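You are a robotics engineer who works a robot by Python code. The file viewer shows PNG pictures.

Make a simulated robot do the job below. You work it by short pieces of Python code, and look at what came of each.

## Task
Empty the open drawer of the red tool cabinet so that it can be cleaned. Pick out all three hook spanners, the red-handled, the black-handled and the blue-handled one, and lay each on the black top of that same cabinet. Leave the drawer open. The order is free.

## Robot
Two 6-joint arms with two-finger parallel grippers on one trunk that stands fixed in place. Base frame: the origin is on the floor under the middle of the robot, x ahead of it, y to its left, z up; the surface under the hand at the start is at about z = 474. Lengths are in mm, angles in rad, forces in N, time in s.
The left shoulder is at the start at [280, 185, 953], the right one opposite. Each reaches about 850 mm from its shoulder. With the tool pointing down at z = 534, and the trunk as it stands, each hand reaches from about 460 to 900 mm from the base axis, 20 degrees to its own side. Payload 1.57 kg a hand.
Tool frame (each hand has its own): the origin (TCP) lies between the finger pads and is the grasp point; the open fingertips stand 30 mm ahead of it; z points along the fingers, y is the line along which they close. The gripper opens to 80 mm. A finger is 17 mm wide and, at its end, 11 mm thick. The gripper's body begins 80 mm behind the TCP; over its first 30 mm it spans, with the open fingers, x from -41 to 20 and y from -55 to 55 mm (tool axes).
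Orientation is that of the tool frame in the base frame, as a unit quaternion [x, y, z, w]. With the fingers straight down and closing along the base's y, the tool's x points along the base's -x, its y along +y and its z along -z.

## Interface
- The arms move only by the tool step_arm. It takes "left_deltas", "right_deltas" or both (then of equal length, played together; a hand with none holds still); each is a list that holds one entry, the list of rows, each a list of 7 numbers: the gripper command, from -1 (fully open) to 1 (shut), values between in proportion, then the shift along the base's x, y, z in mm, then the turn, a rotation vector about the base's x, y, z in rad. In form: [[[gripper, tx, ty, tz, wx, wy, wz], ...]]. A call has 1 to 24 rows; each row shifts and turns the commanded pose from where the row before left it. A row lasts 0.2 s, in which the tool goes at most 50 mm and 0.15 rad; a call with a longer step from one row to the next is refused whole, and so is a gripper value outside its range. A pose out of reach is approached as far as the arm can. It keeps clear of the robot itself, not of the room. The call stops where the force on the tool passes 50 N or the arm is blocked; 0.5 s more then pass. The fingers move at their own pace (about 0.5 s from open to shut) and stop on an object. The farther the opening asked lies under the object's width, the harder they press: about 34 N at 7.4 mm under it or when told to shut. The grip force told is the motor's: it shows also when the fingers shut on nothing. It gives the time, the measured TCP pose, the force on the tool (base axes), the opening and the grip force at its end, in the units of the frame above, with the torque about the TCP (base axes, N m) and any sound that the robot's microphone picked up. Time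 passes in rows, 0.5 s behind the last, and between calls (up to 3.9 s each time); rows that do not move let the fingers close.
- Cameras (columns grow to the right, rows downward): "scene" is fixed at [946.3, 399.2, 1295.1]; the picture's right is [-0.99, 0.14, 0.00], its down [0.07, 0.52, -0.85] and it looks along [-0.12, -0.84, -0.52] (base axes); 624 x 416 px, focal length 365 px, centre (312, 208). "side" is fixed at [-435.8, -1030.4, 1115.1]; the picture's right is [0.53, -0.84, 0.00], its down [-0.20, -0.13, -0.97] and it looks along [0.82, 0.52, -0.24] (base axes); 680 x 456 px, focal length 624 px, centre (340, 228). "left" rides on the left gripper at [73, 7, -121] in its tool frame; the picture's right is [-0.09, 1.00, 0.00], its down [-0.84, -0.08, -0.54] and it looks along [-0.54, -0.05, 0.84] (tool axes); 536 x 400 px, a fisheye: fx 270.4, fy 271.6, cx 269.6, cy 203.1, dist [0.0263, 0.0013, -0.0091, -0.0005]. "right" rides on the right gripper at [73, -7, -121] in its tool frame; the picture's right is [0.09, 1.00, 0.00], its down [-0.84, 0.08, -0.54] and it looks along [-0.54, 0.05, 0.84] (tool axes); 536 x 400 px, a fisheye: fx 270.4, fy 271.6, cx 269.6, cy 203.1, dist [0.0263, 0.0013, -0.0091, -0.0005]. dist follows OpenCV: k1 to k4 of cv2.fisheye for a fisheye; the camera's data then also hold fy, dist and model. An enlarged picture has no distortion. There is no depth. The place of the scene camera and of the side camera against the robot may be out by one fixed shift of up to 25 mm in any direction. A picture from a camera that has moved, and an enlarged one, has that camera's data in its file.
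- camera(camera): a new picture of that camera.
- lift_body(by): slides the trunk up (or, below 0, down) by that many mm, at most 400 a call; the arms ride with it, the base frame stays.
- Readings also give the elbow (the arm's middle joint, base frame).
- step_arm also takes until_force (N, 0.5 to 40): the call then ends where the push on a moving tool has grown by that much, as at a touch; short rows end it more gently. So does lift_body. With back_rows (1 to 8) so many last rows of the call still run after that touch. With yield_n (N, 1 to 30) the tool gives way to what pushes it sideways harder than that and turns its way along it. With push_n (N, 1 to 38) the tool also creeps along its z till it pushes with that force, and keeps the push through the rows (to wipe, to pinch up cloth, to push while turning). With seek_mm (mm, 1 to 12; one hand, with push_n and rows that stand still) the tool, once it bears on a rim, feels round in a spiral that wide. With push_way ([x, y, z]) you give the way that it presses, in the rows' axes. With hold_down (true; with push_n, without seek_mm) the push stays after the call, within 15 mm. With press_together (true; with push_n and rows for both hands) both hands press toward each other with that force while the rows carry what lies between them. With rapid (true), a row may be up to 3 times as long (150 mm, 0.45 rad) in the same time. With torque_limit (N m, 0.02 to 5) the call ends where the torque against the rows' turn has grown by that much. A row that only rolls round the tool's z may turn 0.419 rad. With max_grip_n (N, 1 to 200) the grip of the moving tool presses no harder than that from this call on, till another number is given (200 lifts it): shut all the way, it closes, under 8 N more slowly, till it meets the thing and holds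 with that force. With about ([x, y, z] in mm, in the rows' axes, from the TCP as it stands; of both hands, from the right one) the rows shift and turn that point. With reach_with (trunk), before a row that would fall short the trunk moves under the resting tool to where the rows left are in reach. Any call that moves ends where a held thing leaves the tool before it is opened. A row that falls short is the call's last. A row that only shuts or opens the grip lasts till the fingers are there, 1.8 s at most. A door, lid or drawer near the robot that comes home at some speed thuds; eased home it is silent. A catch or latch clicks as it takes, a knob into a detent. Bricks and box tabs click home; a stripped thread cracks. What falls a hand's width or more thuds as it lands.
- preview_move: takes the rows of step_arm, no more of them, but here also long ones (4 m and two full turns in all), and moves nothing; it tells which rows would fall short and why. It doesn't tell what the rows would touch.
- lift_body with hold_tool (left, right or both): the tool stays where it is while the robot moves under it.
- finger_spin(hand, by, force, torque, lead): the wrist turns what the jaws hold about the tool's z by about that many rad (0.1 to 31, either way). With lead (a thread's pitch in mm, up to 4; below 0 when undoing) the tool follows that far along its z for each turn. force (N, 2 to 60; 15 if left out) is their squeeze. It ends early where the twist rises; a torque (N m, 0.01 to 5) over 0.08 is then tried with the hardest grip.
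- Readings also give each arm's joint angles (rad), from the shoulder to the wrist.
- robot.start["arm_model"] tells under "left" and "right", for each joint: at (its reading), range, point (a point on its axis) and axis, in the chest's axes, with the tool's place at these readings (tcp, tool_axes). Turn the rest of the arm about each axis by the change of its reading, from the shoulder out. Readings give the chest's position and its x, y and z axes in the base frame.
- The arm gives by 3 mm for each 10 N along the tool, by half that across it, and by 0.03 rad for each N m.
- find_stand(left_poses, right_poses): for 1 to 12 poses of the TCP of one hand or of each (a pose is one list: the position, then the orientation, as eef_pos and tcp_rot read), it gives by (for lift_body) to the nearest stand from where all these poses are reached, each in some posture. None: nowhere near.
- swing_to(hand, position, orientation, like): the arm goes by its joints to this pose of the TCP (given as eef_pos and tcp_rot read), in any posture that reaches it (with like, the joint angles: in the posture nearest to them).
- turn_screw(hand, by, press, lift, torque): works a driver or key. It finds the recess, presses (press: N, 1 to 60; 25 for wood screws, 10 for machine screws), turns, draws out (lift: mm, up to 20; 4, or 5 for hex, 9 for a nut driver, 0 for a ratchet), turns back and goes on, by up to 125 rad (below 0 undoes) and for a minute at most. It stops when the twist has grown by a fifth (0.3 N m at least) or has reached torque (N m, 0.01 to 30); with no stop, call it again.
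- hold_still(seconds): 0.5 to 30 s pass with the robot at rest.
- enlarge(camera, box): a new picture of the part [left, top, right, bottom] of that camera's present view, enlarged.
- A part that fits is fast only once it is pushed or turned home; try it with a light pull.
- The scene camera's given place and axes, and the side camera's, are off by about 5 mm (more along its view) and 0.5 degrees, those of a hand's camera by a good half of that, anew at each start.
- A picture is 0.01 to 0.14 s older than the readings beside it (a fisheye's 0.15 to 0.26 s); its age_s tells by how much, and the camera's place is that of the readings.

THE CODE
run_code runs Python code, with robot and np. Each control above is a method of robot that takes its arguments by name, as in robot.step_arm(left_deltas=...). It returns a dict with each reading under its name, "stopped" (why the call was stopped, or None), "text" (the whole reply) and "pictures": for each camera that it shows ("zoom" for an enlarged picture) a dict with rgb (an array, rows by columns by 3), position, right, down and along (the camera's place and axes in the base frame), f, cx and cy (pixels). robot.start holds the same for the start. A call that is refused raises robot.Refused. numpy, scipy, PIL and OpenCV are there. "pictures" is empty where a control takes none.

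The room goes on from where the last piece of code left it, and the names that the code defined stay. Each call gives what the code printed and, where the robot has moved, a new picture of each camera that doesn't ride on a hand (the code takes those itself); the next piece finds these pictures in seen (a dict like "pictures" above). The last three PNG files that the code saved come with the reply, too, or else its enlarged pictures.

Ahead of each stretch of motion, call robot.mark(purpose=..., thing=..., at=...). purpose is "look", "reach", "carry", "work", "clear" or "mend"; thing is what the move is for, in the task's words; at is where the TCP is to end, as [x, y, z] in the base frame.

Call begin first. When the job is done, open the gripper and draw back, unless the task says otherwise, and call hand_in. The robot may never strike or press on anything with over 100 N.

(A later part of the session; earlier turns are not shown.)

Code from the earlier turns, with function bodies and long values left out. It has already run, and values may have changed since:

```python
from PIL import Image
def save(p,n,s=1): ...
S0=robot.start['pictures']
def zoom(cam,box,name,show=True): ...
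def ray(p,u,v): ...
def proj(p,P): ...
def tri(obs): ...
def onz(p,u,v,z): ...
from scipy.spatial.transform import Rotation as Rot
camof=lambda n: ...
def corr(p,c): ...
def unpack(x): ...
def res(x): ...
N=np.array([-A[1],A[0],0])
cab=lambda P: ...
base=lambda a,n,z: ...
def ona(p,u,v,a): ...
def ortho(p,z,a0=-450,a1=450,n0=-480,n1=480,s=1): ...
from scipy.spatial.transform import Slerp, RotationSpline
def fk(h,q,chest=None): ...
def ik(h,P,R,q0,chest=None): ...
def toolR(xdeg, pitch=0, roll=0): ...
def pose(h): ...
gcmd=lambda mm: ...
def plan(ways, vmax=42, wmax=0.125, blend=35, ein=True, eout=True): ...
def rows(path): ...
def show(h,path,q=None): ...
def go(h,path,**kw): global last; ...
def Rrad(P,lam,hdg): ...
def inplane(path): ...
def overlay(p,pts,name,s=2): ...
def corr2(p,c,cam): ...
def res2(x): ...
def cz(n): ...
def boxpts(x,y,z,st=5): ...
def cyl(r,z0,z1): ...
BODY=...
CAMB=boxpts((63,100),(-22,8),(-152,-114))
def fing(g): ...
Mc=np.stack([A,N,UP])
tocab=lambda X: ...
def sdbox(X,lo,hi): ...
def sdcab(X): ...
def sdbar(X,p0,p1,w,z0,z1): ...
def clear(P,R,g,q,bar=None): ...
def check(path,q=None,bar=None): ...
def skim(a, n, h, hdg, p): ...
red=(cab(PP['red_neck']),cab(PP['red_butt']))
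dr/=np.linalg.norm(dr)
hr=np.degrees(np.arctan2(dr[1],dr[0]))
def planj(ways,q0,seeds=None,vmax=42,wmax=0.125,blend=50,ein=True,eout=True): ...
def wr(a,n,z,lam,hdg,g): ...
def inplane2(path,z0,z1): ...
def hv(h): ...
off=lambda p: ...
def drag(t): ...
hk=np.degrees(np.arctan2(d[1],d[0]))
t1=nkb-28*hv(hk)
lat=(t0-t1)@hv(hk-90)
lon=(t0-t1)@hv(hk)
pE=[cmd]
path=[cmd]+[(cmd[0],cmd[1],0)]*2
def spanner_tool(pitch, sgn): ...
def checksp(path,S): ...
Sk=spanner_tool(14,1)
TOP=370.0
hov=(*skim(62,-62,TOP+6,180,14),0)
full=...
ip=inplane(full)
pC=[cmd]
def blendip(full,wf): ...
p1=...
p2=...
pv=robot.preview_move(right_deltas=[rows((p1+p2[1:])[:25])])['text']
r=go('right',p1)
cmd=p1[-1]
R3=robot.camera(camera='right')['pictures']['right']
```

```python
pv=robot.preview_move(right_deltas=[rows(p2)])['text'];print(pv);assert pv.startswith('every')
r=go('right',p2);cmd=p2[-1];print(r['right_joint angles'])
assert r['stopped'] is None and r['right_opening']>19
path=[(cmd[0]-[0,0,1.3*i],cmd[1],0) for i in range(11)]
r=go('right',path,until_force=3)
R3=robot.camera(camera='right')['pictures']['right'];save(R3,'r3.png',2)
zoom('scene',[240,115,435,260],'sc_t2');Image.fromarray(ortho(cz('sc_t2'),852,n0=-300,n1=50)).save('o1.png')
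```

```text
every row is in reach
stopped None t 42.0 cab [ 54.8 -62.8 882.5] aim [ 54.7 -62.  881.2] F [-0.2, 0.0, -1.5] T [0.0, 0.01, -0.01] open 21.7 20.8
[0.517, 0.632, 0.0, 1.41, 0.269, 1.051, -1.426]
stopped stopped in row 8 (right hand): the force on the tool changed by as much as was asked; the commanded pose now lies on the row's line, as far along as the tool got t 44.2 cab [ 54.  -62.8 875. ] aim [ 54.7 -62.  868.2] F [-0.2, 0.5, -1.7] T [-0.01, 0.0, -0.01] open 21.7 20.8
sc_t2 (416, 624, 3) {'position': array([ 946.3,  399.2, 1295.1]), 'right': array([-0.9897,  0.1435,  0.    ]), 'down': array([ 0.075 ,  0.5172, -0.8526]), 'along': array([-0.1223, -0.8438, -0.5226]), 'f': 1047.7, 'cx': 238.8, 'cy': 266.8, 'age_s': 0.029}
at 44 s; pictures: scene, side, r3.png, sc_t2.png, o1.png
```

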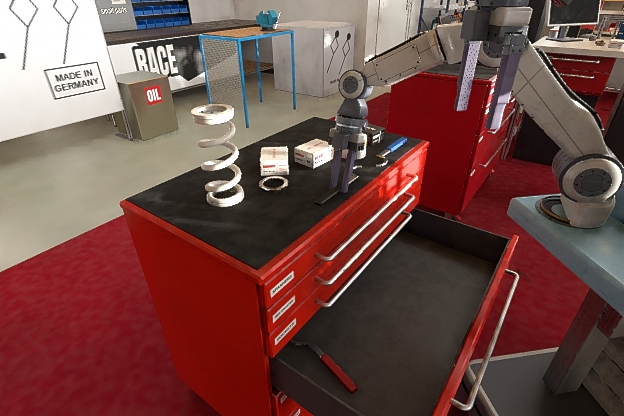

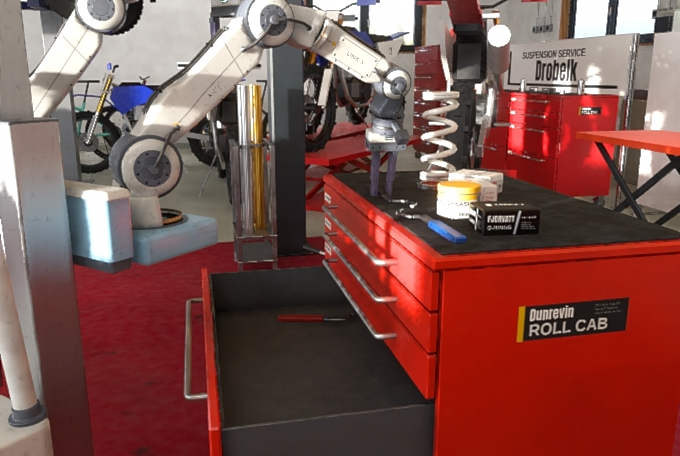

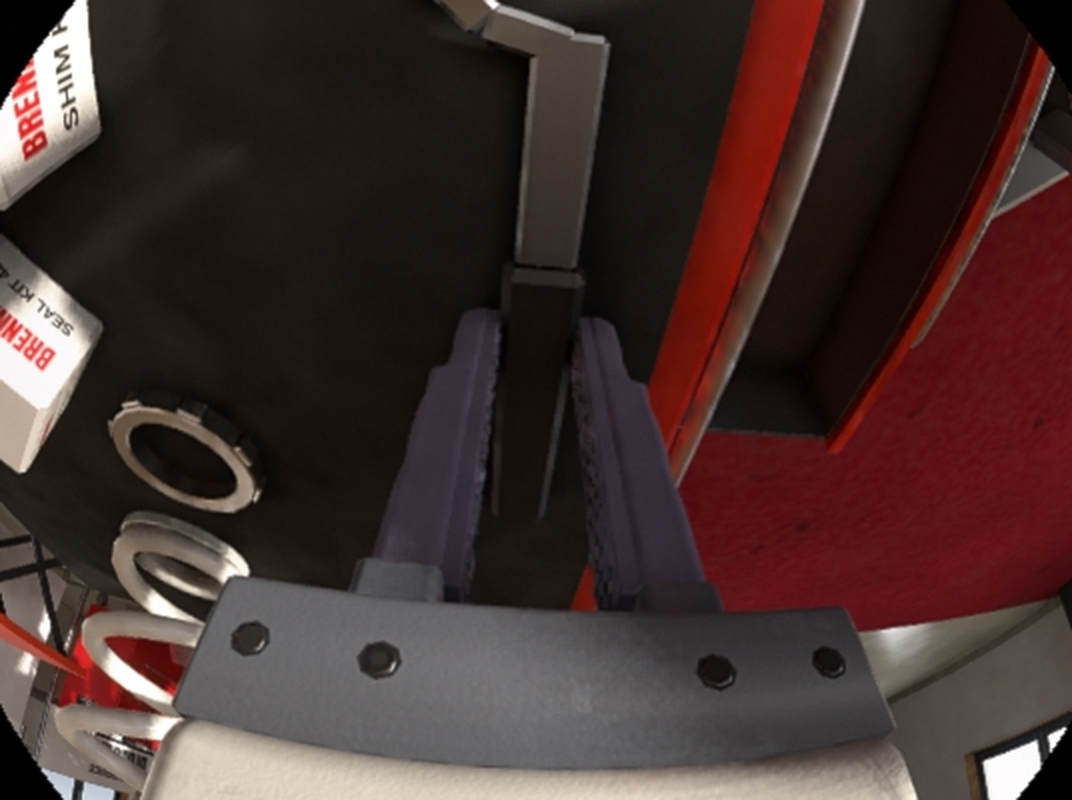

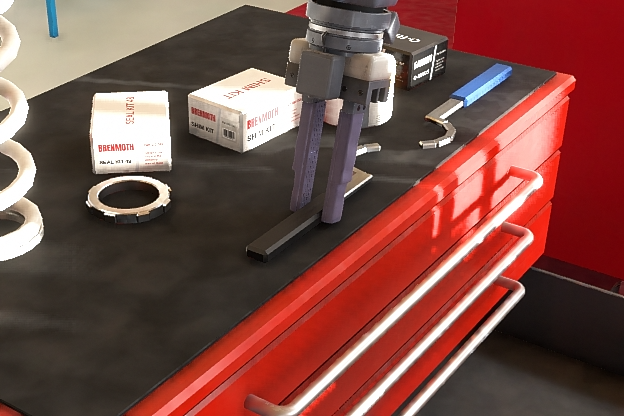

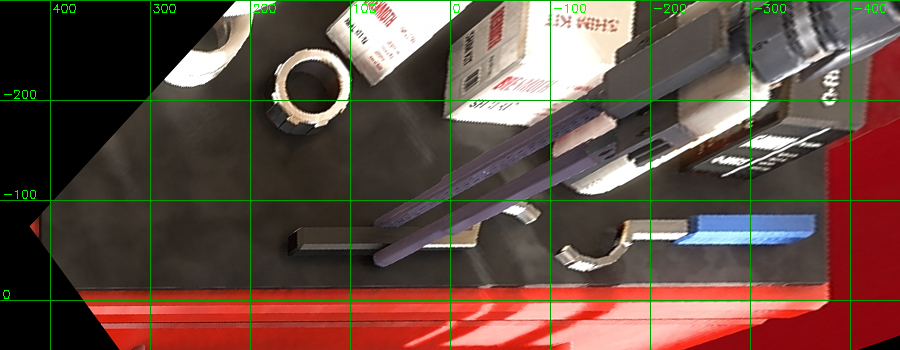

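```python
cmd=(np.r_[cmd[0][:2],874.9],cmd[1],0)
rel=[cmd,(cmd[0],cmd[1],42),(cmd[0],cmd[1],42)]
upK=(cmd[0]+[0,0,40]+6*N,cmd[1],42)
p0=rel+plan([rel[-1],(cmd[0]+[0,0,20],cmd[1],42),upK],vmax=40,blend=8)[1:]
tr=red[0][:2]+29*dr;PR=12
Gr=skim(*tr,2.5,hr,PR)
preR=(*skim(*(tr+[-2,14]),38,hr,PR),48)
pA=plan([upK,(base(62,100,912),toolR(168,6),44),(base(105,108,700),toolR(125,0),48),(base(175,112,590),toolR(98,2),48),preR],vmax=46,wmax=0.14,blend=55)
print(len(pA));q=check(pA,bar=red)
pB=plan([preR,(*Gr,46)],vmax=25);check(pB,q,red)
print(robot.preview_move(right_deltas=[rows([cmd]+pA+[pB[-1]])])['text'])
```

```text
19
[ 55. -56. 915.] g42 [ 0.51  0.58  1.38  0.26  1.13 -1.4 ] e0 body 40 wrist 244 fore 245 camz 511 tipz 410 left 131 sp 445
[ 55. -43. 915.] g42 [ 0.5   0.54  1.44  0.25  1.11 -1.37] e0 body 39 wrist 245 fore 246 camz 511 tipz 409 left 125 sp 443
[ 57. -13. 914.] g43 [ 0.46  0.45  1.58  0.22  1.04 -1.29] e0 body 39 wrist 247 fore 246 camz 511 tipz 409 left 114 sp 439
[ 59.  32. 913.] g43 [ 0.4   0.34  1.76  0.18  0.97 -1.16] e0 body 38 wrist 250 fore 249 camz 512 tipz 408 left 102 sp 437
[ 61.  76. 911.] g44 [ 0.33  0.24  1.91  0.13  0.92 -1.  ] e0 body 56 wrist 258 fore 258 camz 511 tipz 407 left 80 sp 437
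[ 66. 100. 892.] g44 [ 0.27  0.23  2.    0.09  0.85 -0.83] e0 body 64 wrist 247 fore 247 camz 492 tipz 387 left 63 sp 419
[ 74. 102. 854.] g45 [ 0.24  0.3   2.04  0.07  0.74 -0.66] e0 body 44 wrist 213 fore 214 camz 455 tipz 349 left 55 sp 380
[ 82. 104. 815.] g46 [ 0.21  0.39  2.06  0.06  0.64 -0.48] e0 body 29 wrist 178 fore 180 camz 417 tipz 311 left 48 sp 341
[ 89. 105. 777.] g47 [ 0.18  0.49  2.07  0.04  0.55 -0.31] e0 body 29 wrist 144 fore 147 camz 379 tipz 272 left 40 sp 302
[ 97. 107. 738.] g47 [ 0.16  0.6   2.05  0.02  0.47 -0.13] e0 body 33 wrist 111 fore 116 camz 341 tipz 234 left 32 sp 263
[107. 108. 701.] g48 [0.13 0.71 2.01 0.   0.41 0.05] e0 body 22 wrist 83 fore 90 camz 303 tipz 197 left 24 sp 225
[126. 109. 668.] g48 [ 0.09  0.82  1.96 -0.01  0.36  0.24] e0 body 23 wrist 65 fore 75 camz 270 tipz 164 left 21 sp 186
[146. 110. 636.] g48 [ 0.05  0.92  1.89 -0.03  0.32  0.44] e0 body 24 wrist 52 fore 60 camz 238 tipz 132 left 11 sp 148
[167. 111. 604.] g48 [ 0.    1.02  1.8  -0.07  0.29  0.65] e0 body 28 wrist 34 fore 44 camz 207 tipz 100 left -3 sp 110
[192. 107. 582.] g48 [-0.04  1.1   1.7  -0.17  0.3   0.93] e0 body 29 wrist 28 fore 40 camz 183 tipz 77 left -0 sp 77
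[222.  98. 567.] g48 [-0.1   1.18  1.56 -0.31  0.35  1.23] e0 body 22 wrist 32 fore 41 camz 166 tipz 62 left 15 sp 51
[247.  90. 554.] g48 [-0.14  1.26  1.42 -0.39  0.42  1.45] e0 body 20 wrist 47 fore 44 camz 152 tipz 49 left 38 sp 37
[263.  86. 546.] g48 [-0.16  1.31  1.32 -0.42  0.47  1.56] e0 body 23 wrist 50 fore 50 camz 143 tipz 41 left 55 sp 29
[269.  84. 543.] g48 [-0.17  1.33  1.28 -0.42  0.5   1.59] e0 body 24 wrist 51 fore 53 camz 140 tipz 38 left 62 sp 27
[269.  84. 543.] g48 [-0.17  1.33  1.28 -0.42  0.5   1.59] e0 body 24 wrist 51 fore 53 camz 140 tipz 38 left 62 sp 27
[270.  81. 537.] g48 [-0.17  1.35  1.26 -0.42  0.5   1.59] e0 body 23 wrist 47 fore 52 camz 134 tipz 32 left 68 sp 22
[270.  76. 523.] g47 [-0.16  1.4   1.2  -0.41  0.51  1.57] e0 body 21 wrist 40 fore 48 camz 120 tipz 18 left 85 sp 12
[271.  71. 512.] g46 [-0.16  1.44  1.15 -0.41  0.51  1.55] e0 body 19 wrist 36 fore 42 camz 109 tipz 7 left 98 sp 11
[271.  70. 508.] g46 [-0.15  1.45  1.13 -0.4   0.52  1.55] e0 body 19 wrist 36 fore 40 camz 105 tipz 2 left 103 sp 12
right hand would fall short: row 14, 15, 16, 17, 18, 19 (row 14: the arm would meet the other arm; short by 21.0 mm and 0.07 rad; another posture of the arm reaches the last pose; with reach_with the robot looks for a place from which the rows are in reach)
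at 44 s; pictures: scene, side
```

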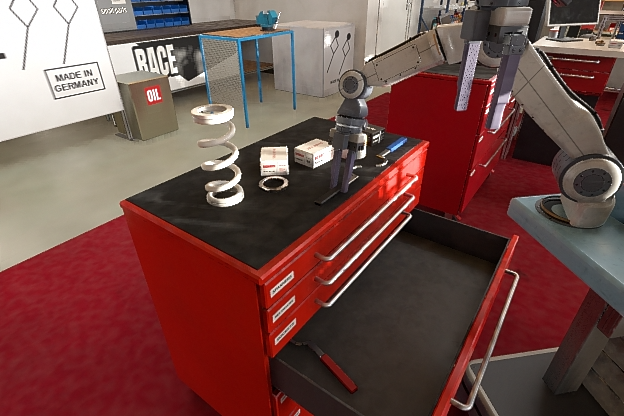

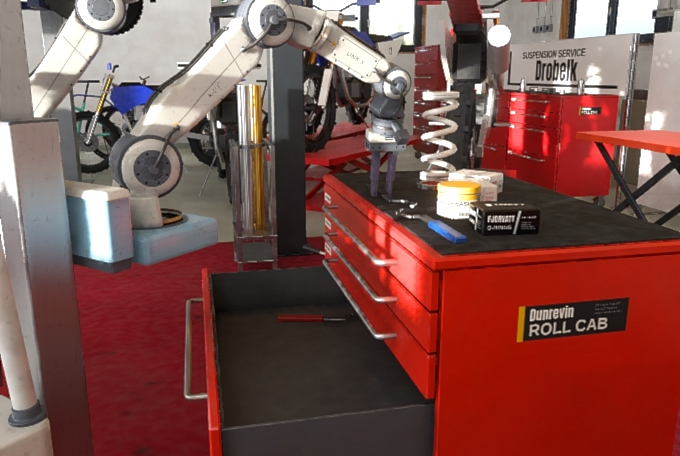

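```python
Pl,Rl=pose('left');dL=np.array([10,170,0.]);LH0=tocab(Pl+np.r_[BODY,CAMB,fing(80)][::4]@Rl.T)
pA=plan([upK,(base(90,120,912),toolR(160,6),44),(base(235,125,640),toolR(90,6),48),preR],vmax=46,wmax=0.14,blend=60)
n=len(pA)-1;v=np.zeros(n);v[:7]=[.3,.7,1,1,1,.7,.3];v/=v.sum()
rowsL=[[-1.0]+[float(x) for x in dL*w]+[0.,0.,0.] for w in v]
q=None
for w,pp in zip(np.r_[0,np.cumsum(v)],pA):
    LH=LH0+w*(Mc@dL);q=check([pp],q,red)
r0=rows([cmd,upK]);r1=rows([preR,pB[-1]]);z7=[[-1.,0,0,0,0,0,0]]
print(robot.preview_move(right_deltas=[r0+rows(pA)+r1],left_deltas=[z7+rowsL+z7])['text'])
Sr=spanner_tool(PR,-1)
hovR=(*skim(15,-134,TOP+5,180,PR),0);g0=(*skim(*tr,0,hr,PR),0)
p1=plan([g0,(*skim(tr[0]-2,tr[1]+14,14,hr+2,PR),0),(base(205,145,560),toolR(125,2),0)],vmax=40,wmax=0.13,blend=20)
p2=plan([p1[-1],(base(160,150,625),toolR(158,0),0),(base(70,115,928),toolR(180,6),0),(*skim(15,-134,TOP+45,180,PR),0),hovR],vmax=44,wmax=0.135,blend=42)
print(len(p1),len(p2));check(p1+p2[1:],q);checksp(p1+p2[1:],Sr)
```

```text
[ 55. -56. 915.] g42 [ 0.51  0.58  1.38  0.26  1.13 -1.4 ] e0 body 40 wrist 244 fore 245 camz 511 tipz 410 left 131 sp 445
[ 57. -44. 915.] g42 [ 0.5   0.54  1.44  0.25  1.1  -1.36] e0 body 39 wrist 245 fore 246 camz 511 tipz 409 left 134 sp 442
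[ 63. -14. 914.] g42 [ 0.45  0.46  1.57  0.23  1.04 -1.26] e0 body 39 wrist 247 fore 246 camz 511 tipz 409 left 143 sp 436
[ 72.  29. 914.] g43 [ 0.38  0.35  1.74  0.18  0.97 -1.09] e0 body 38 wrist 250 fore 249 camz 511 tipz 408 left 160 sp 431
[ 81.  73. 913.] g43 [ 0.29  0.26  1.87  0.13  0.92 -0.9 ] e0 body 54 wrist 258 fore 258 camz 512 tipz 408 left 169 sp 430
[ 90. 110. 907.] g44 [ 0.2   0.2   1.97  0.09  0.88 -0.69] e0 body 79 wrist 265 fore 266 camz 507 tipz 402 left 176 sp 424
[105. 120. 884.] g44 [ 0.14  0.24  2.02  0.06  0.79 -0.49] e0 body 80 wrist 248 fore 251 camz 485 tipz 379 left 182 sp 396
[121. 121. 854.] g45 [ 0.1   0.31  2.03  0.04  0.7  -0.3 ] e0 body 59 wrist 222 fore 226 camz 455 tipz 349 left 179 sp 362
[137. 122. 824.] g45 [ 0.05  0.39  2.03  0.02  0.62 -0.11] e0 body 49 wrist 197 fore 201 camz 424 tipz 319 left 168 sp 327
[153. 122. 794.] g46 [ 0.01  0.48  2.01 -0.02  0.55  0.1 ] e0 body 51 wrist 172 fore 178 camz 394 tipz 289 left 156 sp 292
[169. 123. 764.] g46 [-0.02  0.57  1.98 -0.06  0.49  0.3 ] e0 body 55 wrist 149 fore 157 camz 364 tipz 259 left 144 sp 258
[185. 123. 734.] g47 [-0.06  0.67  1.93 -0.1   0.45  0.51] e0 body 50 wrist 129 fore 138 camz 334 tipz 229 left 133 sp 225
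[201. 124. 704.] g47 [-0.09  0.77  1.87 -0.14  0.42  0.72] e0 body 44 wrist 111 fore 122 camz 304 tipz 199 left 122 sp 192
[217. 124. 673.] g48 [-0.12  0.87  1.79 -0.18  0.41  0.92] e0 body 49 wrist 99 fore 108 camz 274 tipz 169 left 115 sp 159
[233. 122. 642.] g48 [-0.15  0.97  1.7  -0.22  0.41  1.11] e0 body 47 wrist 77 fore 88 camz 242 tipz 137 left 115 sp 125
[247. 110. 605.] g48 [-0.16  1.1   1.57 -0.31  0.42  1.32] e0 body 40 wrist 55 fore 66 camz 204 tipz 100 left 112 sp 88
[259.  96. 572.] g48 [-0.17  1.22  1.43 -0.38  0.45  1.48] e0 body 28 wrist 52 fore 53 camz 170 tipz 67 left 121 sp 55
[266.  87. 551.] g48 [-0.17  1.3   1.32 -0.41  0.48  1.56] e0 body 24 wrist 55 fore 53 camz 148 tipz 46 left 132 sp 34
[269.  84. 543.] g48 [-0.17  1.33  1.28 -0.42  0.5   1.59] e0 body 24 wrist 51 fore 53 camz 140 tipz 38 left 137 sp 27
every row is in reach
11 22
[271.  70. 505.] g0 [-0.15  1.46  1.12 -0.4   0.52  1.55] e0 body 20 wrist 36 fore 40 camz 102 tipz 0 left 170
[270.  77. 512.] g0 [-0.16  1.43  1.18 -0.42  0.49  1.56] e0 body 24 wrist 41 fore 47 camz 109 tipz 7 left 160
[265.  88. 522.] g0 [-0.17  1.37  1.28 -0.43  0.45  1.52] e0 body 29 wrist 47 fore 54 camz 119 tipz 16 left 147
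[256.  96. 527.] g0 [-0.16  1.33  1.37 -0.41  0.39  1.38] e0 body 32 wrist 49 fore 57 camz 125 tipz 22 left 140
[247. 105. 533.] g0 [-0.15  1.29  1.44 -0.38  0.34  1.23] e0 body 35 wrist 51 fore 58 camz 131 tipz 28 left 136
[238. 114. 539.] g0 [-0.14  1.26  1.52 -0.33  0.31  1.06] e0 body 39 wrist 53 fore 60 camz 138 tipz 34 left 133
[229. 122. 545.] g0 [-0.13  1.22  1.58 -0.26  0.28  0.87] e0 body 44 wrist 53 fore 61 camz 145 tipz 40 left 131
[220. 131. 551.] g0 [-0.12  1.19  1.64 -0.18  0.26  0.66] e0 body 50 wrist 53 fore 63 camz 151 tipz 46 left 130
[212. 139. 556.] g0 [-0.11  1.17  1.68 -0.11  0.25  0.48] e0 body 56 wrist 54 fore 65 camz 157 tipz 51 left 129
[207. 143. 559.] g0 [-0.11  1.15  1.71 -0.06  0.24  0.37] e0 body 60 wrist 55 fore 66 camz 161 tipz 54 left 129
[205. 145. 560.] g0 [-0.11  1.15  1.72 -0.04  0.24  0.32] e0 body 61 wrist 56 fore 67 camz 162 tipz 56 left 129
[202. 145. 564.] g0 [-0.1   1.13  1.74 -0.03  0.24  0.28] e0 body 62 wrist 56 fore 67 camz 166 tipz 60 left 129
[195. 146. 574.] g0 [-0.09  1.1   1.77 -0.02  0.24  0.17] e0 body 62 wrist 56 fore 67 camz 177 tipz 70 left 130
[185. 147. 589.] g0 [-0.08  1.05  1.83 -0.01  0.25  0.  ] e0 body 62 wrist 58 fore 69 camz 192 tipz 85 left 133
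[174. 148. 604.] g0 [-0.06  1.    1.88 -0.    0.26 -0.15] e0 body 60 wrist 62 fore 73 camz 206 tipz 100 left 138
[164. 149. 620.] g0 [-0.05  0.95  1.92  0.    0.27 -0.3 ] e0 body 60 wrist 69 fore 79 camz 222 tipz 116 left 144
[152. 147. 650.] g0 [-0.02  0.85  1.98  0.02  0.3  -0.43] e0 body 59 wrist 85 fore 94 camz 252 tipz 146 left 151
[140. 142. 691.] g0 [ 0.02  0.73  2.04  0.04  0.36 -0.54] e0 body 54 wrist 104 fore 114 camz 294 tipz 187 left 158
[128. 138. 733.] g0 [ 0.05  0.61  2.08  0.06  0.43 -0.64] e0 body 55 wrist 126 fore 133 camz 335 tipz 228 left 169
[116. 133. 774.] g0 [ 0.09  0.49  2.09  0.07  0.52 -0.74] e0 body 65 wrist 154 fore 159 camz 375 tipz 269 left 180
[104. 128. 815.] g0 [ 0.13  0.38  2.09  0.08  0.63 -0.84] e0 body 64 wrist 186 fore 190 camz 416 tipz 310 left 191
[ 91. 123. 856.] g0 [ 0.18  0.28  2.06  0.09  0.75 -0.93] e0 body 72 wrist 220 fore 223 camz 457 tipz 352 left 203
[ 79. 118. 897.] g0 [ 0.22  0.2   2.01  0.1   0.88 -1.03] e0 body 96 wrist 256 fore 258 camz 498 tipz 393 left 215
[ 67. 102. 926.] g0 [ 0.28  0.18  1.93  0.12  0.98 -1.12] e0 body 93 wrist 278 fore 278 camz 526 tipz 421 left 232
[ 57.  62. 926.] g0 [ 0.36  0.26  1.82  0.14  1.01 -1.21] e0 body 65 wrist 269 fore 268 camz 526 tipz 421 left 253
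[ 47.  20. 925.] g0 [ 0.43  0.36  1.68  0.16  1.05 -1.29] e0 body 50 wrist 262 fore 260 camz 524 tipz 420 left 263
[ 36. -22. 924.] g0 [ 0.49  0.46  1.52  0.17  1.11 -1.35] e0 body 49 wrist 260 fore 258 camz 522 tipz 419 left 280
[ 26. -64. 922.] g0 [ 0.55  0.58  1.33  0.19  1.19 -1.4 ] e0 body 47 wrist 257 fore 256 camz 520 tipz 417 left 292
[  16. -106.  921.] g0 [ 0.59  0.72  1.1   0.2   1.29 -1.42] e0 body 46 wrist 254 fore 254 camz 518 tipz 416 left 302
[   9. -131.  909.] g0 [ 0.61  0.82  0.94  0.21  1.35 -1.44] e0 body 34 wrist 241 fore 241 camz 506 tipz 404 left 310
[   9. -134.  889.] g0 [ 0.62  0.84  0.97  0.21  1.3  -1.46] e0 body 14 wrist 221 fore 221 camz 486 tipz 384 left 311
[   9. -134.  880.] g0 [ 0.62  0.85  0.99  0.22  1.27 -1.46] e0 body 5 wrist 212 fore 212 camz 477 tipz 375 left 311
[(75, 474), (78, 481), (84, 490), (88, 493), (85, 494), (76, 496), (68, 498), (62, 500), (57, 502), (55, 503), (54, 504), (53, 508), (52, 517), (52, 531), (54, 544), (59, 559), (69, 590), (56, 633), (61, 677), (56, 720), (58, 764), (62, 807), (87, 850), (96, 881), (64, 885), (43, 886), (43, 887), (45, 889), (45, 889), (33, 877), (13, 857), (5, 849)]
at 44 s; pictures: scene, side
```

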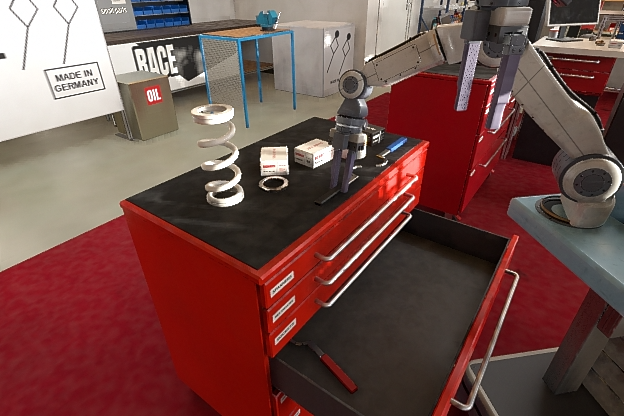

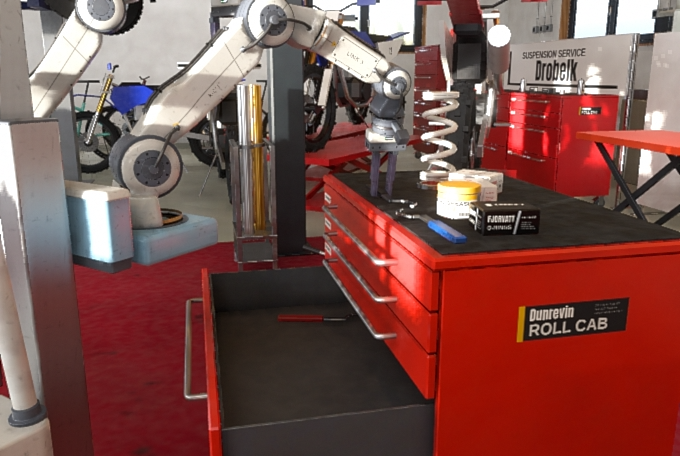

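```python
robot.mark(purpose='clear',thing='black-handled hook spanner',at=[float(x) for x in upK[0]])
r=go('right',p0);cmd=p0[-1]
assert r['stopped'] is None and r['right_opening']>35
Gr=skim(*tr,4,hr,PR)
pA=plan([upK,(base(90,120,912),toolR(160,6),44),(base(235,125,640),toolR(90,6),48),preR,(*Gr,48)],vmax=45,wmax=0.14,blend=45)
n=len(pA)-1;v=np.zeros(n);v[:7]=[.3,.7,1,1,1,.7,.3];v/=v.sum();dL=np.array([10,150,0.]);LH=LH0+Mc@dL
rowsL=[[-1.0]+[float(x) for x in dL*w]+[0.,0.,0.] for w in v]
pv=robot.preview_move(right_deltas=[rows(pA)],left_deltas=[rowsL])['text'];print(pv);assert pv.startswith('every')
robot.mark(purpose='reach',thing='red-handled hook spanner',at=[float(x) for x in Gr[0]-[0,0,4]])
r=go('right',pA,left_deltas=[rowsL]);cmd=pA[-1];print(r['right_joint angles'],r['left_eef_pos'])
assert r['stopped'] is None and np.linalg.norm(r['right_wrist_force'])<3
path=[(cmd[0]-[0,0,1.2*i],cmd[1],48) for i in range(9)]
r=go('right',path,until_force=3)
R3=robot.camera(camera='right')['pictures']['right'];overlay(R3,[pose('right')[0]+30*cmd[1][:,2]],'r3.png')
zoom('scene',[260,260,420,410],'sc_r3')
```

```text
stopped None t 46.2 cab [ 55.7 -56.7 916.2] aim [ 54.7 -56.  914.9] F [-0.3, -0.1, 0.5] T [0.0, 0.0, 0.0] open 41.6 0.1
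every row is in reach
stopped None t 51.2 cab [269.8  69.4 509.4] aim [271.2  69.7 509.1] F [0.0, -0.1, -0.8] T [-0.02, -0.01, 0.0] open 47.5 0.1
[-0.152, 1.461, 0.0, 1.126, -0.41, 0.511, 1.557] [626.3, 54.7, 1146.5]
stopped stopped in row 7 (right hand): the force on the tool changed by as much as was asked; the commanded pose now lies on the row's line, as far along as the tool got t 53.1 cab [271.4  67.7 504.8] aim [271.2  69.7 499.5] F [0.6, 0.3, 1.6] T [0.0, 0.02, 0.01] open 47.5 0.0
sc_r3 (416, 624, 3) {'position': array([ 946.3,  399.2, 1295.1]), 'right': array([-0.9897,  0.1435,  0.    ]), 'down': array([ 0.075 ,  0.5172, -0.8526]), 'along': array([-0.1223, -0.8438, -0.5226]), 'f': 1012.8, 'cx': 234.3, 'cy': -144.2, 'age_s': 0.05}
at 53 s; pictures: scene, side, r3.png, sc_r3.png
```

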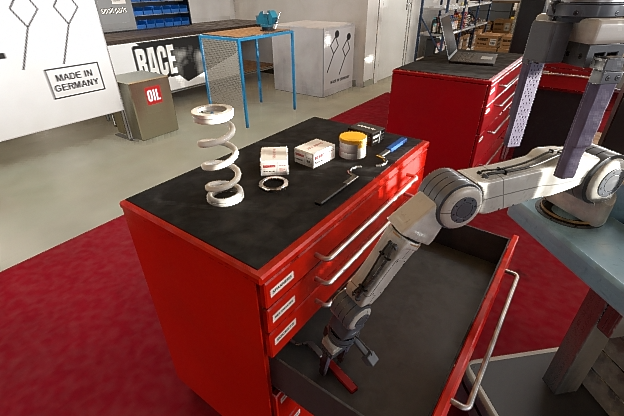

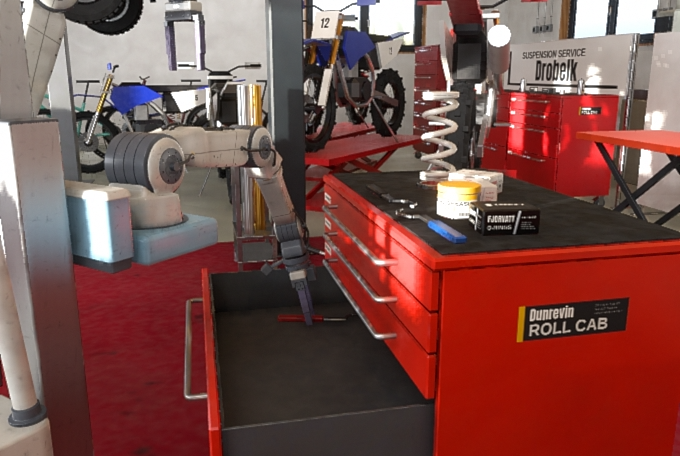

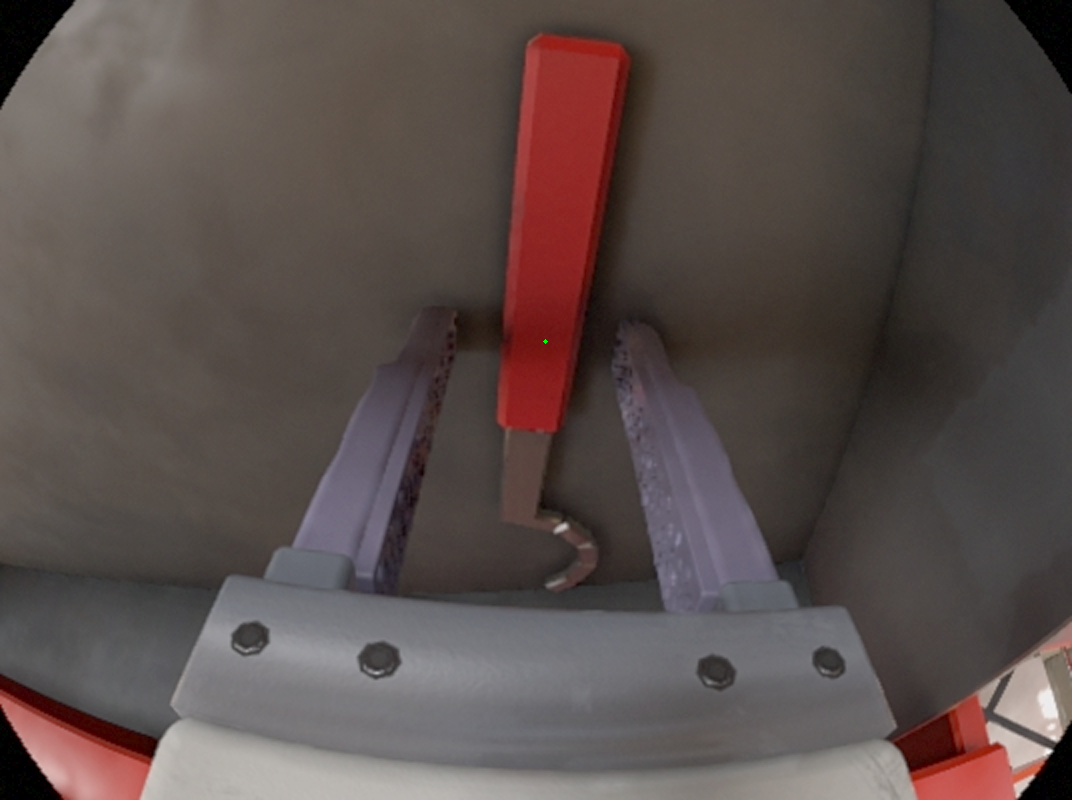

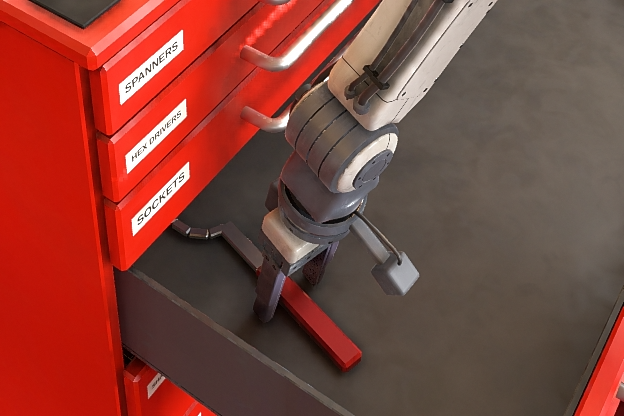

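```python
cmd=(np.r_[cmd[0][:2],504.8],cmd[1],47)
path=[cmd]+[(cmd[0],cmd[1],0)]*2
r=go('right',path,max_grip_n=24);cmd=path[-1]
assert 20<r['right_opening']<23.5
p1=plan([cmd,(*skim(tr[0]-2,tr[1]+12,15,hr+2,PR),0),(base(200,145,562),toolR(125,3),0)],vmax=40,wmax=0.135,blend=20)
p2=plan([p1[-1],(base(155,148,625),toolR(158,1),0),(base(70,115,928),toolR(180,6),0),(*skim(15,-134,TOP+47,180,PR),0),hovR],vmax=44,wmax=0.135,blend=42)
pv=robot.preview_move(right_deltas=[rows((p1+p2[1:])[:25])])['text'];print(pv);assert pv.startswith('every')
robot.mark(purpose='carry',thing='red-handled hook spanner',at=[float(x) for x in hovR[0]-[0,0,5]])
r=go('right',p1);cmd=p1[-1];print(r['right_joint angles'])
check(p2);checksp(p2,Sr)
R3=robot.camera(camera='right')['pictures']['right'];overlay(R3,[pose('right')[0]+30*cmd[1][:,2]],'r3.png')
zoom('scene',[240,115,435,260],'sc_t2',False);overlay(cz('sc_t2'),hovR[0]-[0,0,5]+Sr[::5]@hovR[1].T,'a.png')
```

```text
stopped None t 54.7 cab [270.9  67.9 505. ] aim [271.2  69.7 504.8] F [1.0, -0.9, -0.1] T [-0.09, -0.02, 0.03] open 21.5 20.5
every row is in reach
stopped None t 57.3 cab [198.6 144.2 561.4] aim [200. 145. 562.] F [0.2, 0.0, -1.6] T [0.02, 0.03, 0.02] open 21.5 20.1
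[-0.099, 1.145, 0.0, 1.754, -0.052, 0.19, 0.33]
[200. 145. 562.] g0 [-0.1   1.13  1.76 -0.07  0.2   0.35] e0 body 62 wrist 59 fore 70 camz 164 tipz 58 left 111
[197. 145. 566.] g0 [-0.1   1.12  1.77 -0.06  0.2   0.3 ] e0 body 62 wrist 59 fore 70 camz 168 tipz 62 left 111
[190. 146. 576.] g0 [-0.09  1.09  1.81 -0.04  0.2   0.17] e0 body 63 wrist 59 fore 70 camz 178 tipz 72 left 113
[180. 146. 590.] g0 [-0.07  1.04  1.86 -0.01  0.21 -0.01] e0 body 62 wrist 60 fore 71 camz 192 tipz 86 left 117
[169. 147. 605.] g0 [-0.05  0.99  1.9   0.01  0.22 -0.18] e0 body 60 wrist 63 fore 74 camz 207 tipz 101 left 122
[159. 148. 620.] g0 [-0.03  0.94  1.95  0.03  0.23 -0.34] e0 body 59 wrist 69 fore 79 camz 222 tipz 116 left 129
[148. 145. 650.] g0 [-0.01  0.85  2.01  0.04  0.27 -0.47] e0 body 58 wrist 85 fore 93 camz 253 tipz 146 left 136
[136. 141. 692.] g0 [ 0.03  0.72  2.06  0.06  0.33 -0.57] e0 body 53 wrist 104 fore 113 camz 294 tipz 187 left 142
[125. 136. 733.] g0 [ 0.07  0.6   2.09  0.08  0.42 -0.67] e0 body 54 wrist 126 fore 133 camz 335 tipz 229 left 153
[113. 132. 775.] g0 [ 0.1   0.48  2.1   0.09  0.51 -0.77] e0 body 64 wrist 154 fore 160 camz 376 tipz 270 left 164
[101. 127. 816.] g0 [ 0.14  0.37  2.09  0.09  0.63 -0.86] e0 body 64 wrist 187 fore 190 camz 417 tipz 311 left 175
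[ 90. 123. 858.] g0 [ 0.18  0.28  2.06  0.1   0.75 -0.95] e0 body 72 wrist 221 fore 224 camz 458 tipz 353 left 185
[ 78. 118. 899.] g0 [ 0.22  0.2   2.01  0.1   0.88 -1.03] e0 body 96 wrist 258 fore 259 camz 499 tipz 394 left 197
[ 67. 101. 926.] g0 [ 0.28  0.18  1.93  0.12  0.98 -1.13] e0 body 92 wrist 278 fore 278 camz 526 tipz 421 left 213
[ 57.  60. 927.] g0 [ 0.36  0.27  1.81  0.14  1.01 -1.22] e0 body 64 wrist 269 fore 268 camz 526 tipz 422 left 235
[ 46.  18. 926.] g0 [ 0.44  0.36  1.67  0.16  1.06 -1.29] e0 body 51 wrist 263 fore 261 camz 525 tipz 421 left 245
[ 36. -24. 925.] g0 [ 0.5   0.47  1.51  0.17  1.12 -1.35] e0 body 50 wrist 261 fore 259 camz 523 tipz 420 left 261
[ 26. -66. 924.] g0 [ 0.55  0.59  1.32  0.19  1.2  -1.4 ] e0 body 49 wrist 258 fore 257 camz 522 tipz 419 left 275
[  15. -108.  923.] g0 [ 0.59  0.72  1.08  0.2   1.3  -1.42] e0 body 48 wrist 256 fore 255 camz 520 tipz 418 left 285
[   9. -132.  910.] g0 [ 0.62  0.83  0.93  0.21  1.35 -1.44] e0 body 35 wrist 242 fore 242 camz 507 tipz 405 left 293
[   9. -134.  889.] g0 [ 0.62  0.84  0.97  0.21  1.3  -1.46] e0 body 14 wrist 221 fore 221 camz 486 tipz 384 left 294
[   9. -134.  880.] g0 [ 0.62  0.85  0.99  0.22  1.27 -1.46] e0 body 5 wrist 212 fore 212 camz 477 tipz 375 left 294
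[(59, 509), (58, 512), (56, 521), (56, 534), (58, 548), (64, 562), (66, 593), (53, 636), (58, 679), (54, 722), (56, 766), (62, 809), (89, 852), (95, 882), (63, 885), (44, 887), (45, 889), (46, 890), (47, 891), (34, 878), (13, 857), (5, 849)]
sc_t2 (416, 624, 3) {'position': array([ 946.3,  399.2, 1295.1]), 'right': array([-0.9897,  0.1435,  0.    ]), 'down': array([ 0.075 ,  0.5172, -0.8526]), 'along': array([-0.1223, -0.8438, -0.5226]), 'f': 1047.7, 'cx': 238.8, 'cy': 266.8, 'age_s': 0.049}
at 57 s; pictures: scene, side, r3.png, a.png
```

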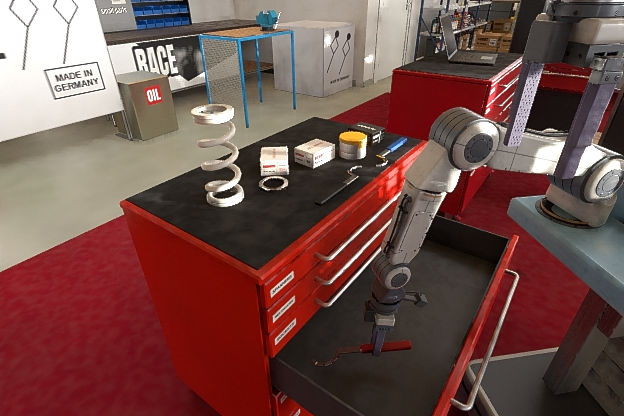

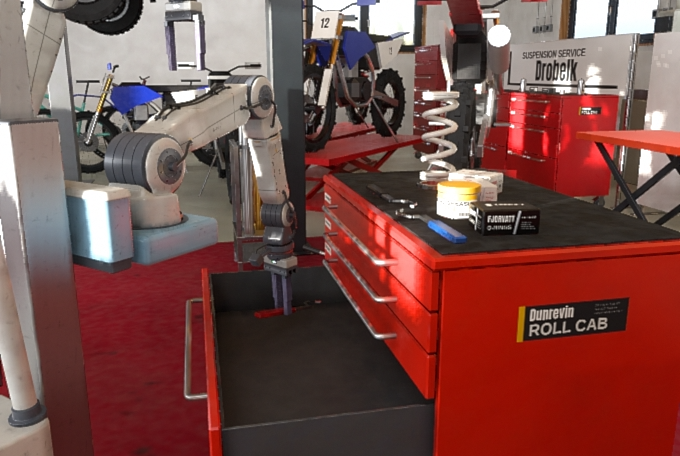

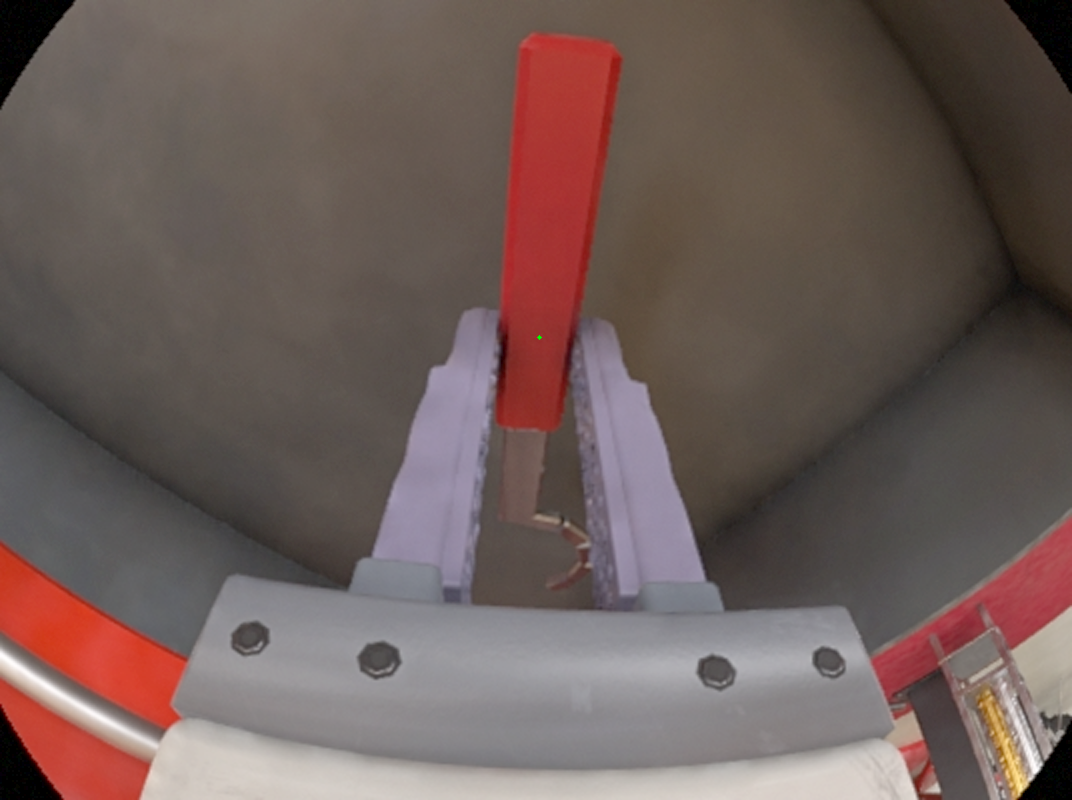

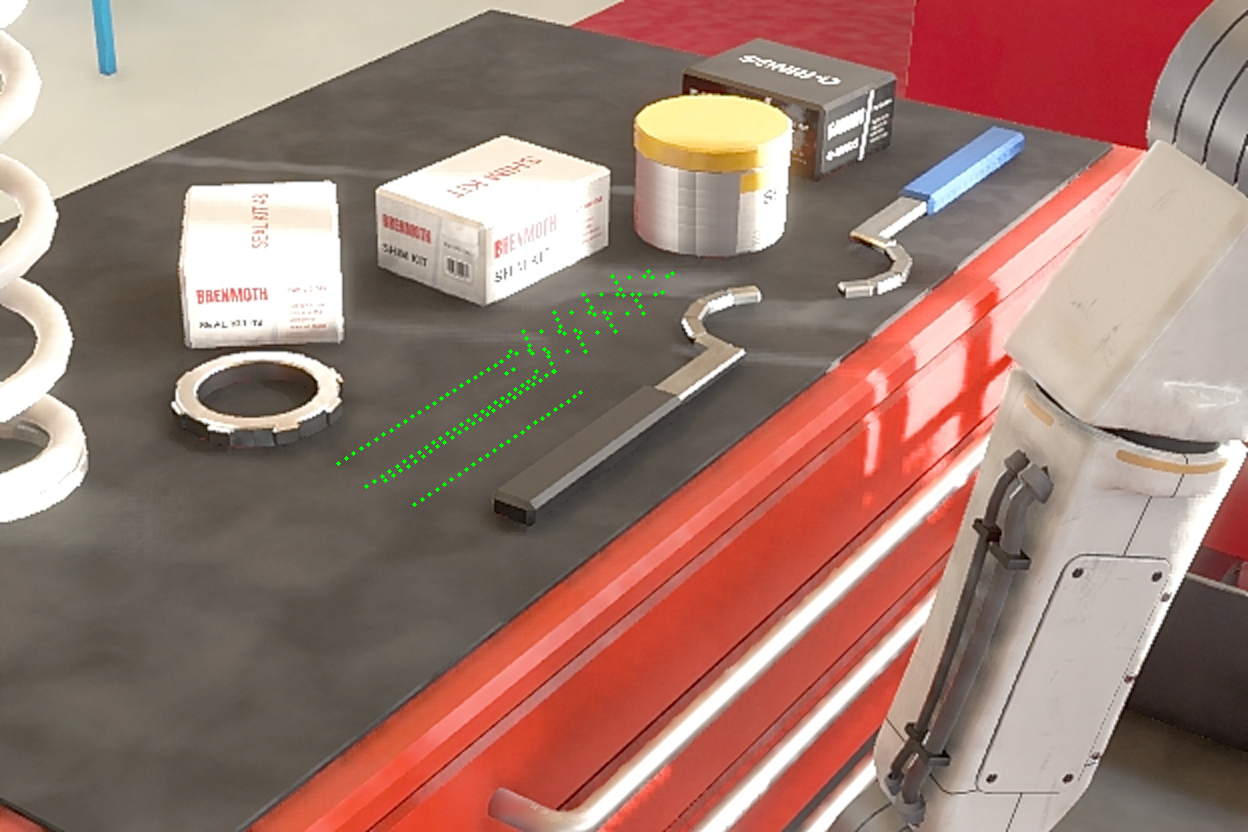

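```python
pv=robot.preview_move(right_deltas=[rows(p2)])['text'];print(pv);assert pv.startswith('every')
r=go('right',p2);cmd=p2[-1];print(r['right_joint angles'])
assert r['stopped'] is None and r['right_opening']>19
path=[(cmd[0]-[0,0,1.3*i],cmd[1],0) for i in range(11)]
r=go('right',path,until_force=3)
R3=robot.camera(camera='right')['pictures']['right'];save(R3,'r3.png',2)
zoom('scene',[240,115,435,260],'sc_t2')
```

```text
every row is in reach
stopped None t 62.1 cab [   7.4 -133.6  879.6] aim [   8.8 -134.   880.1] F [0.2, 0.4, -1.9] T [-0.01, 0.0, 0.05] open 21.5 20.8
[0.62, 0.852, 0.0, 1.002, 0.216, 1.262, -1.466]
stopped stopped in row 7 (right hand): the force on the tool changed by as much as was asked; the commanded pose now lies on the row's line, as far along as the tool got t 63.9 cab [   7.9 -134.4  875.6] aim [   8.8 -134.   867.1] F [-0.3, -0.3, -1.7] T [-0.02, 0.02, 0.0] open 21.5 20.5
sc_t2 (416, 624, 3) {'position': array([ 946.3,  399.2, 1295.1]), 'right': array([-0.9897,  0.1435,  0.    ]), 'down': array([ 0.075 ,  0.5172, -0.8526]), 'along': array([-0.1223, -0.8438, -0.5226]), 'f': 1047.7, 'cx': 238.8, 'cy': 266.8, 'age_s': 0.036}
at 64 s; pictures: scene, side, r3.png, sc_t2.png
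```

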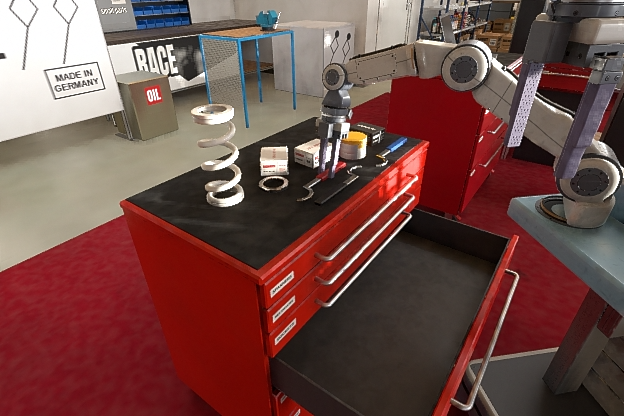

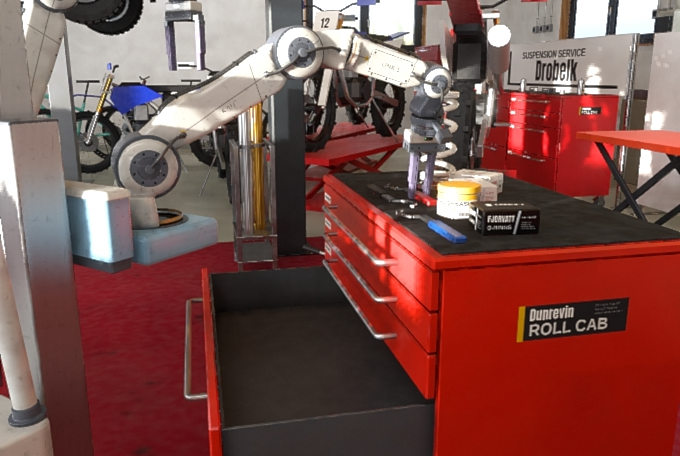

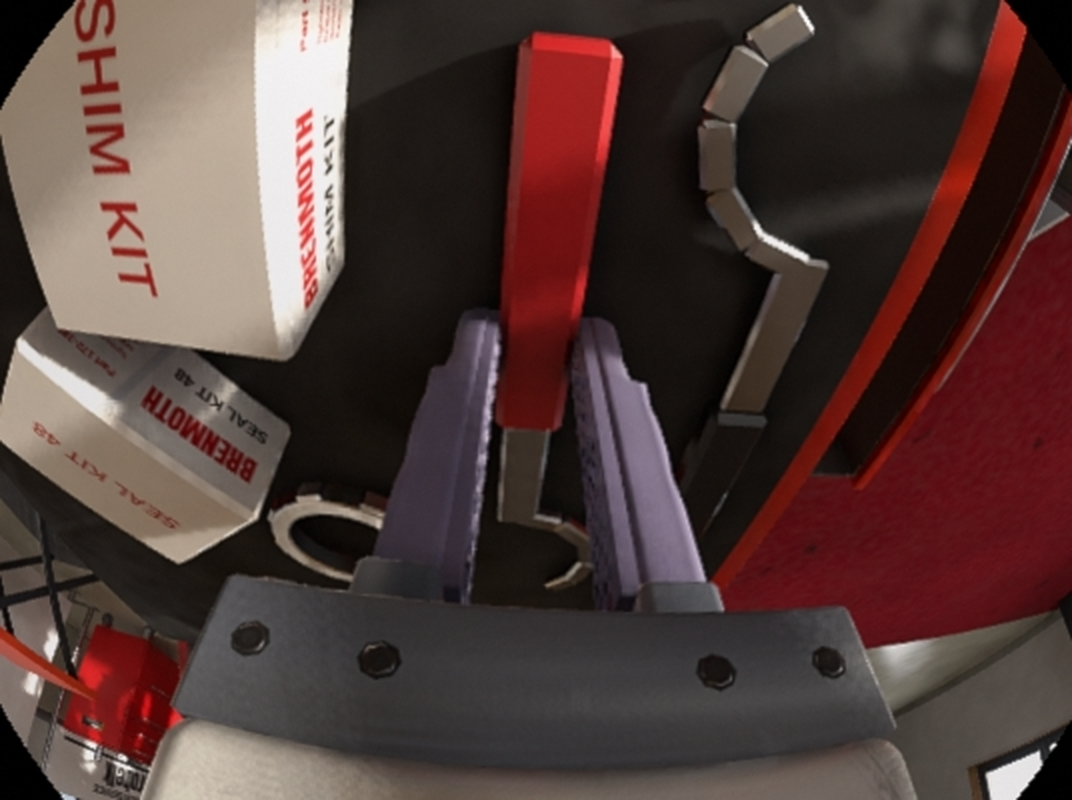

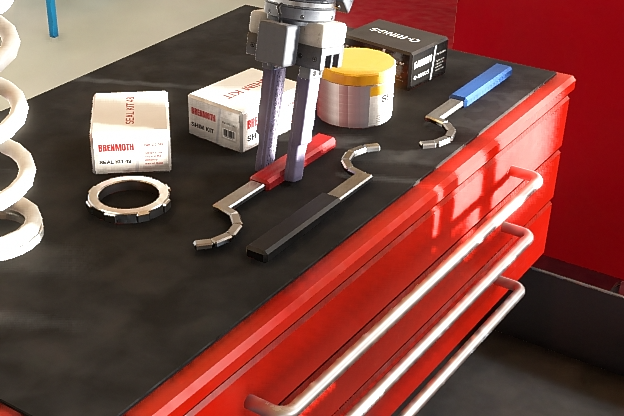

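```python
cmd=(np.r_[cmd[0][:2],875.4],cmd[1],0)
Pd=cmd[0]-[0,0,0.7]
rel=[cmd,(Pd,cmd[1],42),(Pd,cmd[1],42)]
end=(base(-30,60,1040),toolR(180,6),80)
p0=rel+plan([rel[-1],(Pd+[0,0,50],cmd[1],44),end],vmax=44,blend=28)[1:]
pv=robot.preview_move(right_deltas=[rows(p0)])['text'];print(pv);assert pv.startswith('every')
robot.mark(purpose='clear',thing='red-handled hook spanner',at=[float(x) for x in end[0]])
r=go('right',p0);cmd=p0[-1];print(r['text'])
R3=robot.camera(camera='right')['pictures']['right'];save(R3,'r3.png',2)
zoom('scene',[180,95,440,265],'sc_end')
a=np.asarray(robot.camera(camera='scene')['pictures']['scene']['rgb']).astype(int);b=np.asarray(S0['scene']['rgb']).astype(int)
Image.fromarray(np.clip(np.abs(a-b)*2,0,255).astype(np.uint8)).resize((1248,832)).save('diff.png')
```

```text
every row is in reach
stopped None t 67.0 cab [ -29.8   59.8 1039.6] aim [ -30.   60. 1040.] F [-0.4, -0.1, 0.6] T [-0.02, 0.0, -0.01] open 78.7 0.0
t: 67.0
left_eef_pos: [626.4, 54.7, 1146.0]
left_tcp_rot: [-0.001, 1.0, 0.0, 0.0]
left_wrist_force: [0.0, -0.2, -0.1]
left_ft_torque: [-0.02, 0.01, 0.01]
left_opening: 79.9
left_grasp_force: 0.1
left_joint angles: [-0.358, 0.176, 0.0, 1.18, 0.0, 1.785, 0.358]
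left_elbow: [368.9, 153.4, 1270.0]
right_eef_pos: [606.3, -366.5, 1039.6]
right_tcp_rot: [-0.381, 0.923, 0.022, 0.05]
right_wrist_force: [-0.4, -0.1, 0.6]
right_ft_torque: [-0.02, 0.0, -0.01]
right_opening: 78.7
right_grasp_force: 0.0
right_joint angles: [0.571, 0.12, 0.0, 1.621, 0.108, 1.381, -1.37]
right_elbow: [346.2, -226.5, 1272.7]
right joints allow a turn about the tool's z of: [4.363, -1.571]
trunk travel left (down, up): [-548.0, 442.0]
chest position: [280.0, -0.4, 957.0]
chest axes: [[1.0, 0.0, -0.0001], [0.0, 1.0, 0.0], [0.0001, 0.0, 1.0]]
sc_end (416, 624, 3) {'position': array([ 946.3,  399.2, 1295.1]), 'right': array([-0.9897,  0.1435,  0.    ]), 'down': array([ 0.075 ,  0.5172, -0.8526]), 'along': array([-0.1223, -0.8438, -0.5226]), 'f': 876.4, 'cx': 316.8, 'cy': 275.2, 'age_s': 0.033}
at 67 s; pictures: scene, side, r3.png, sc_end.png, diff.png
```

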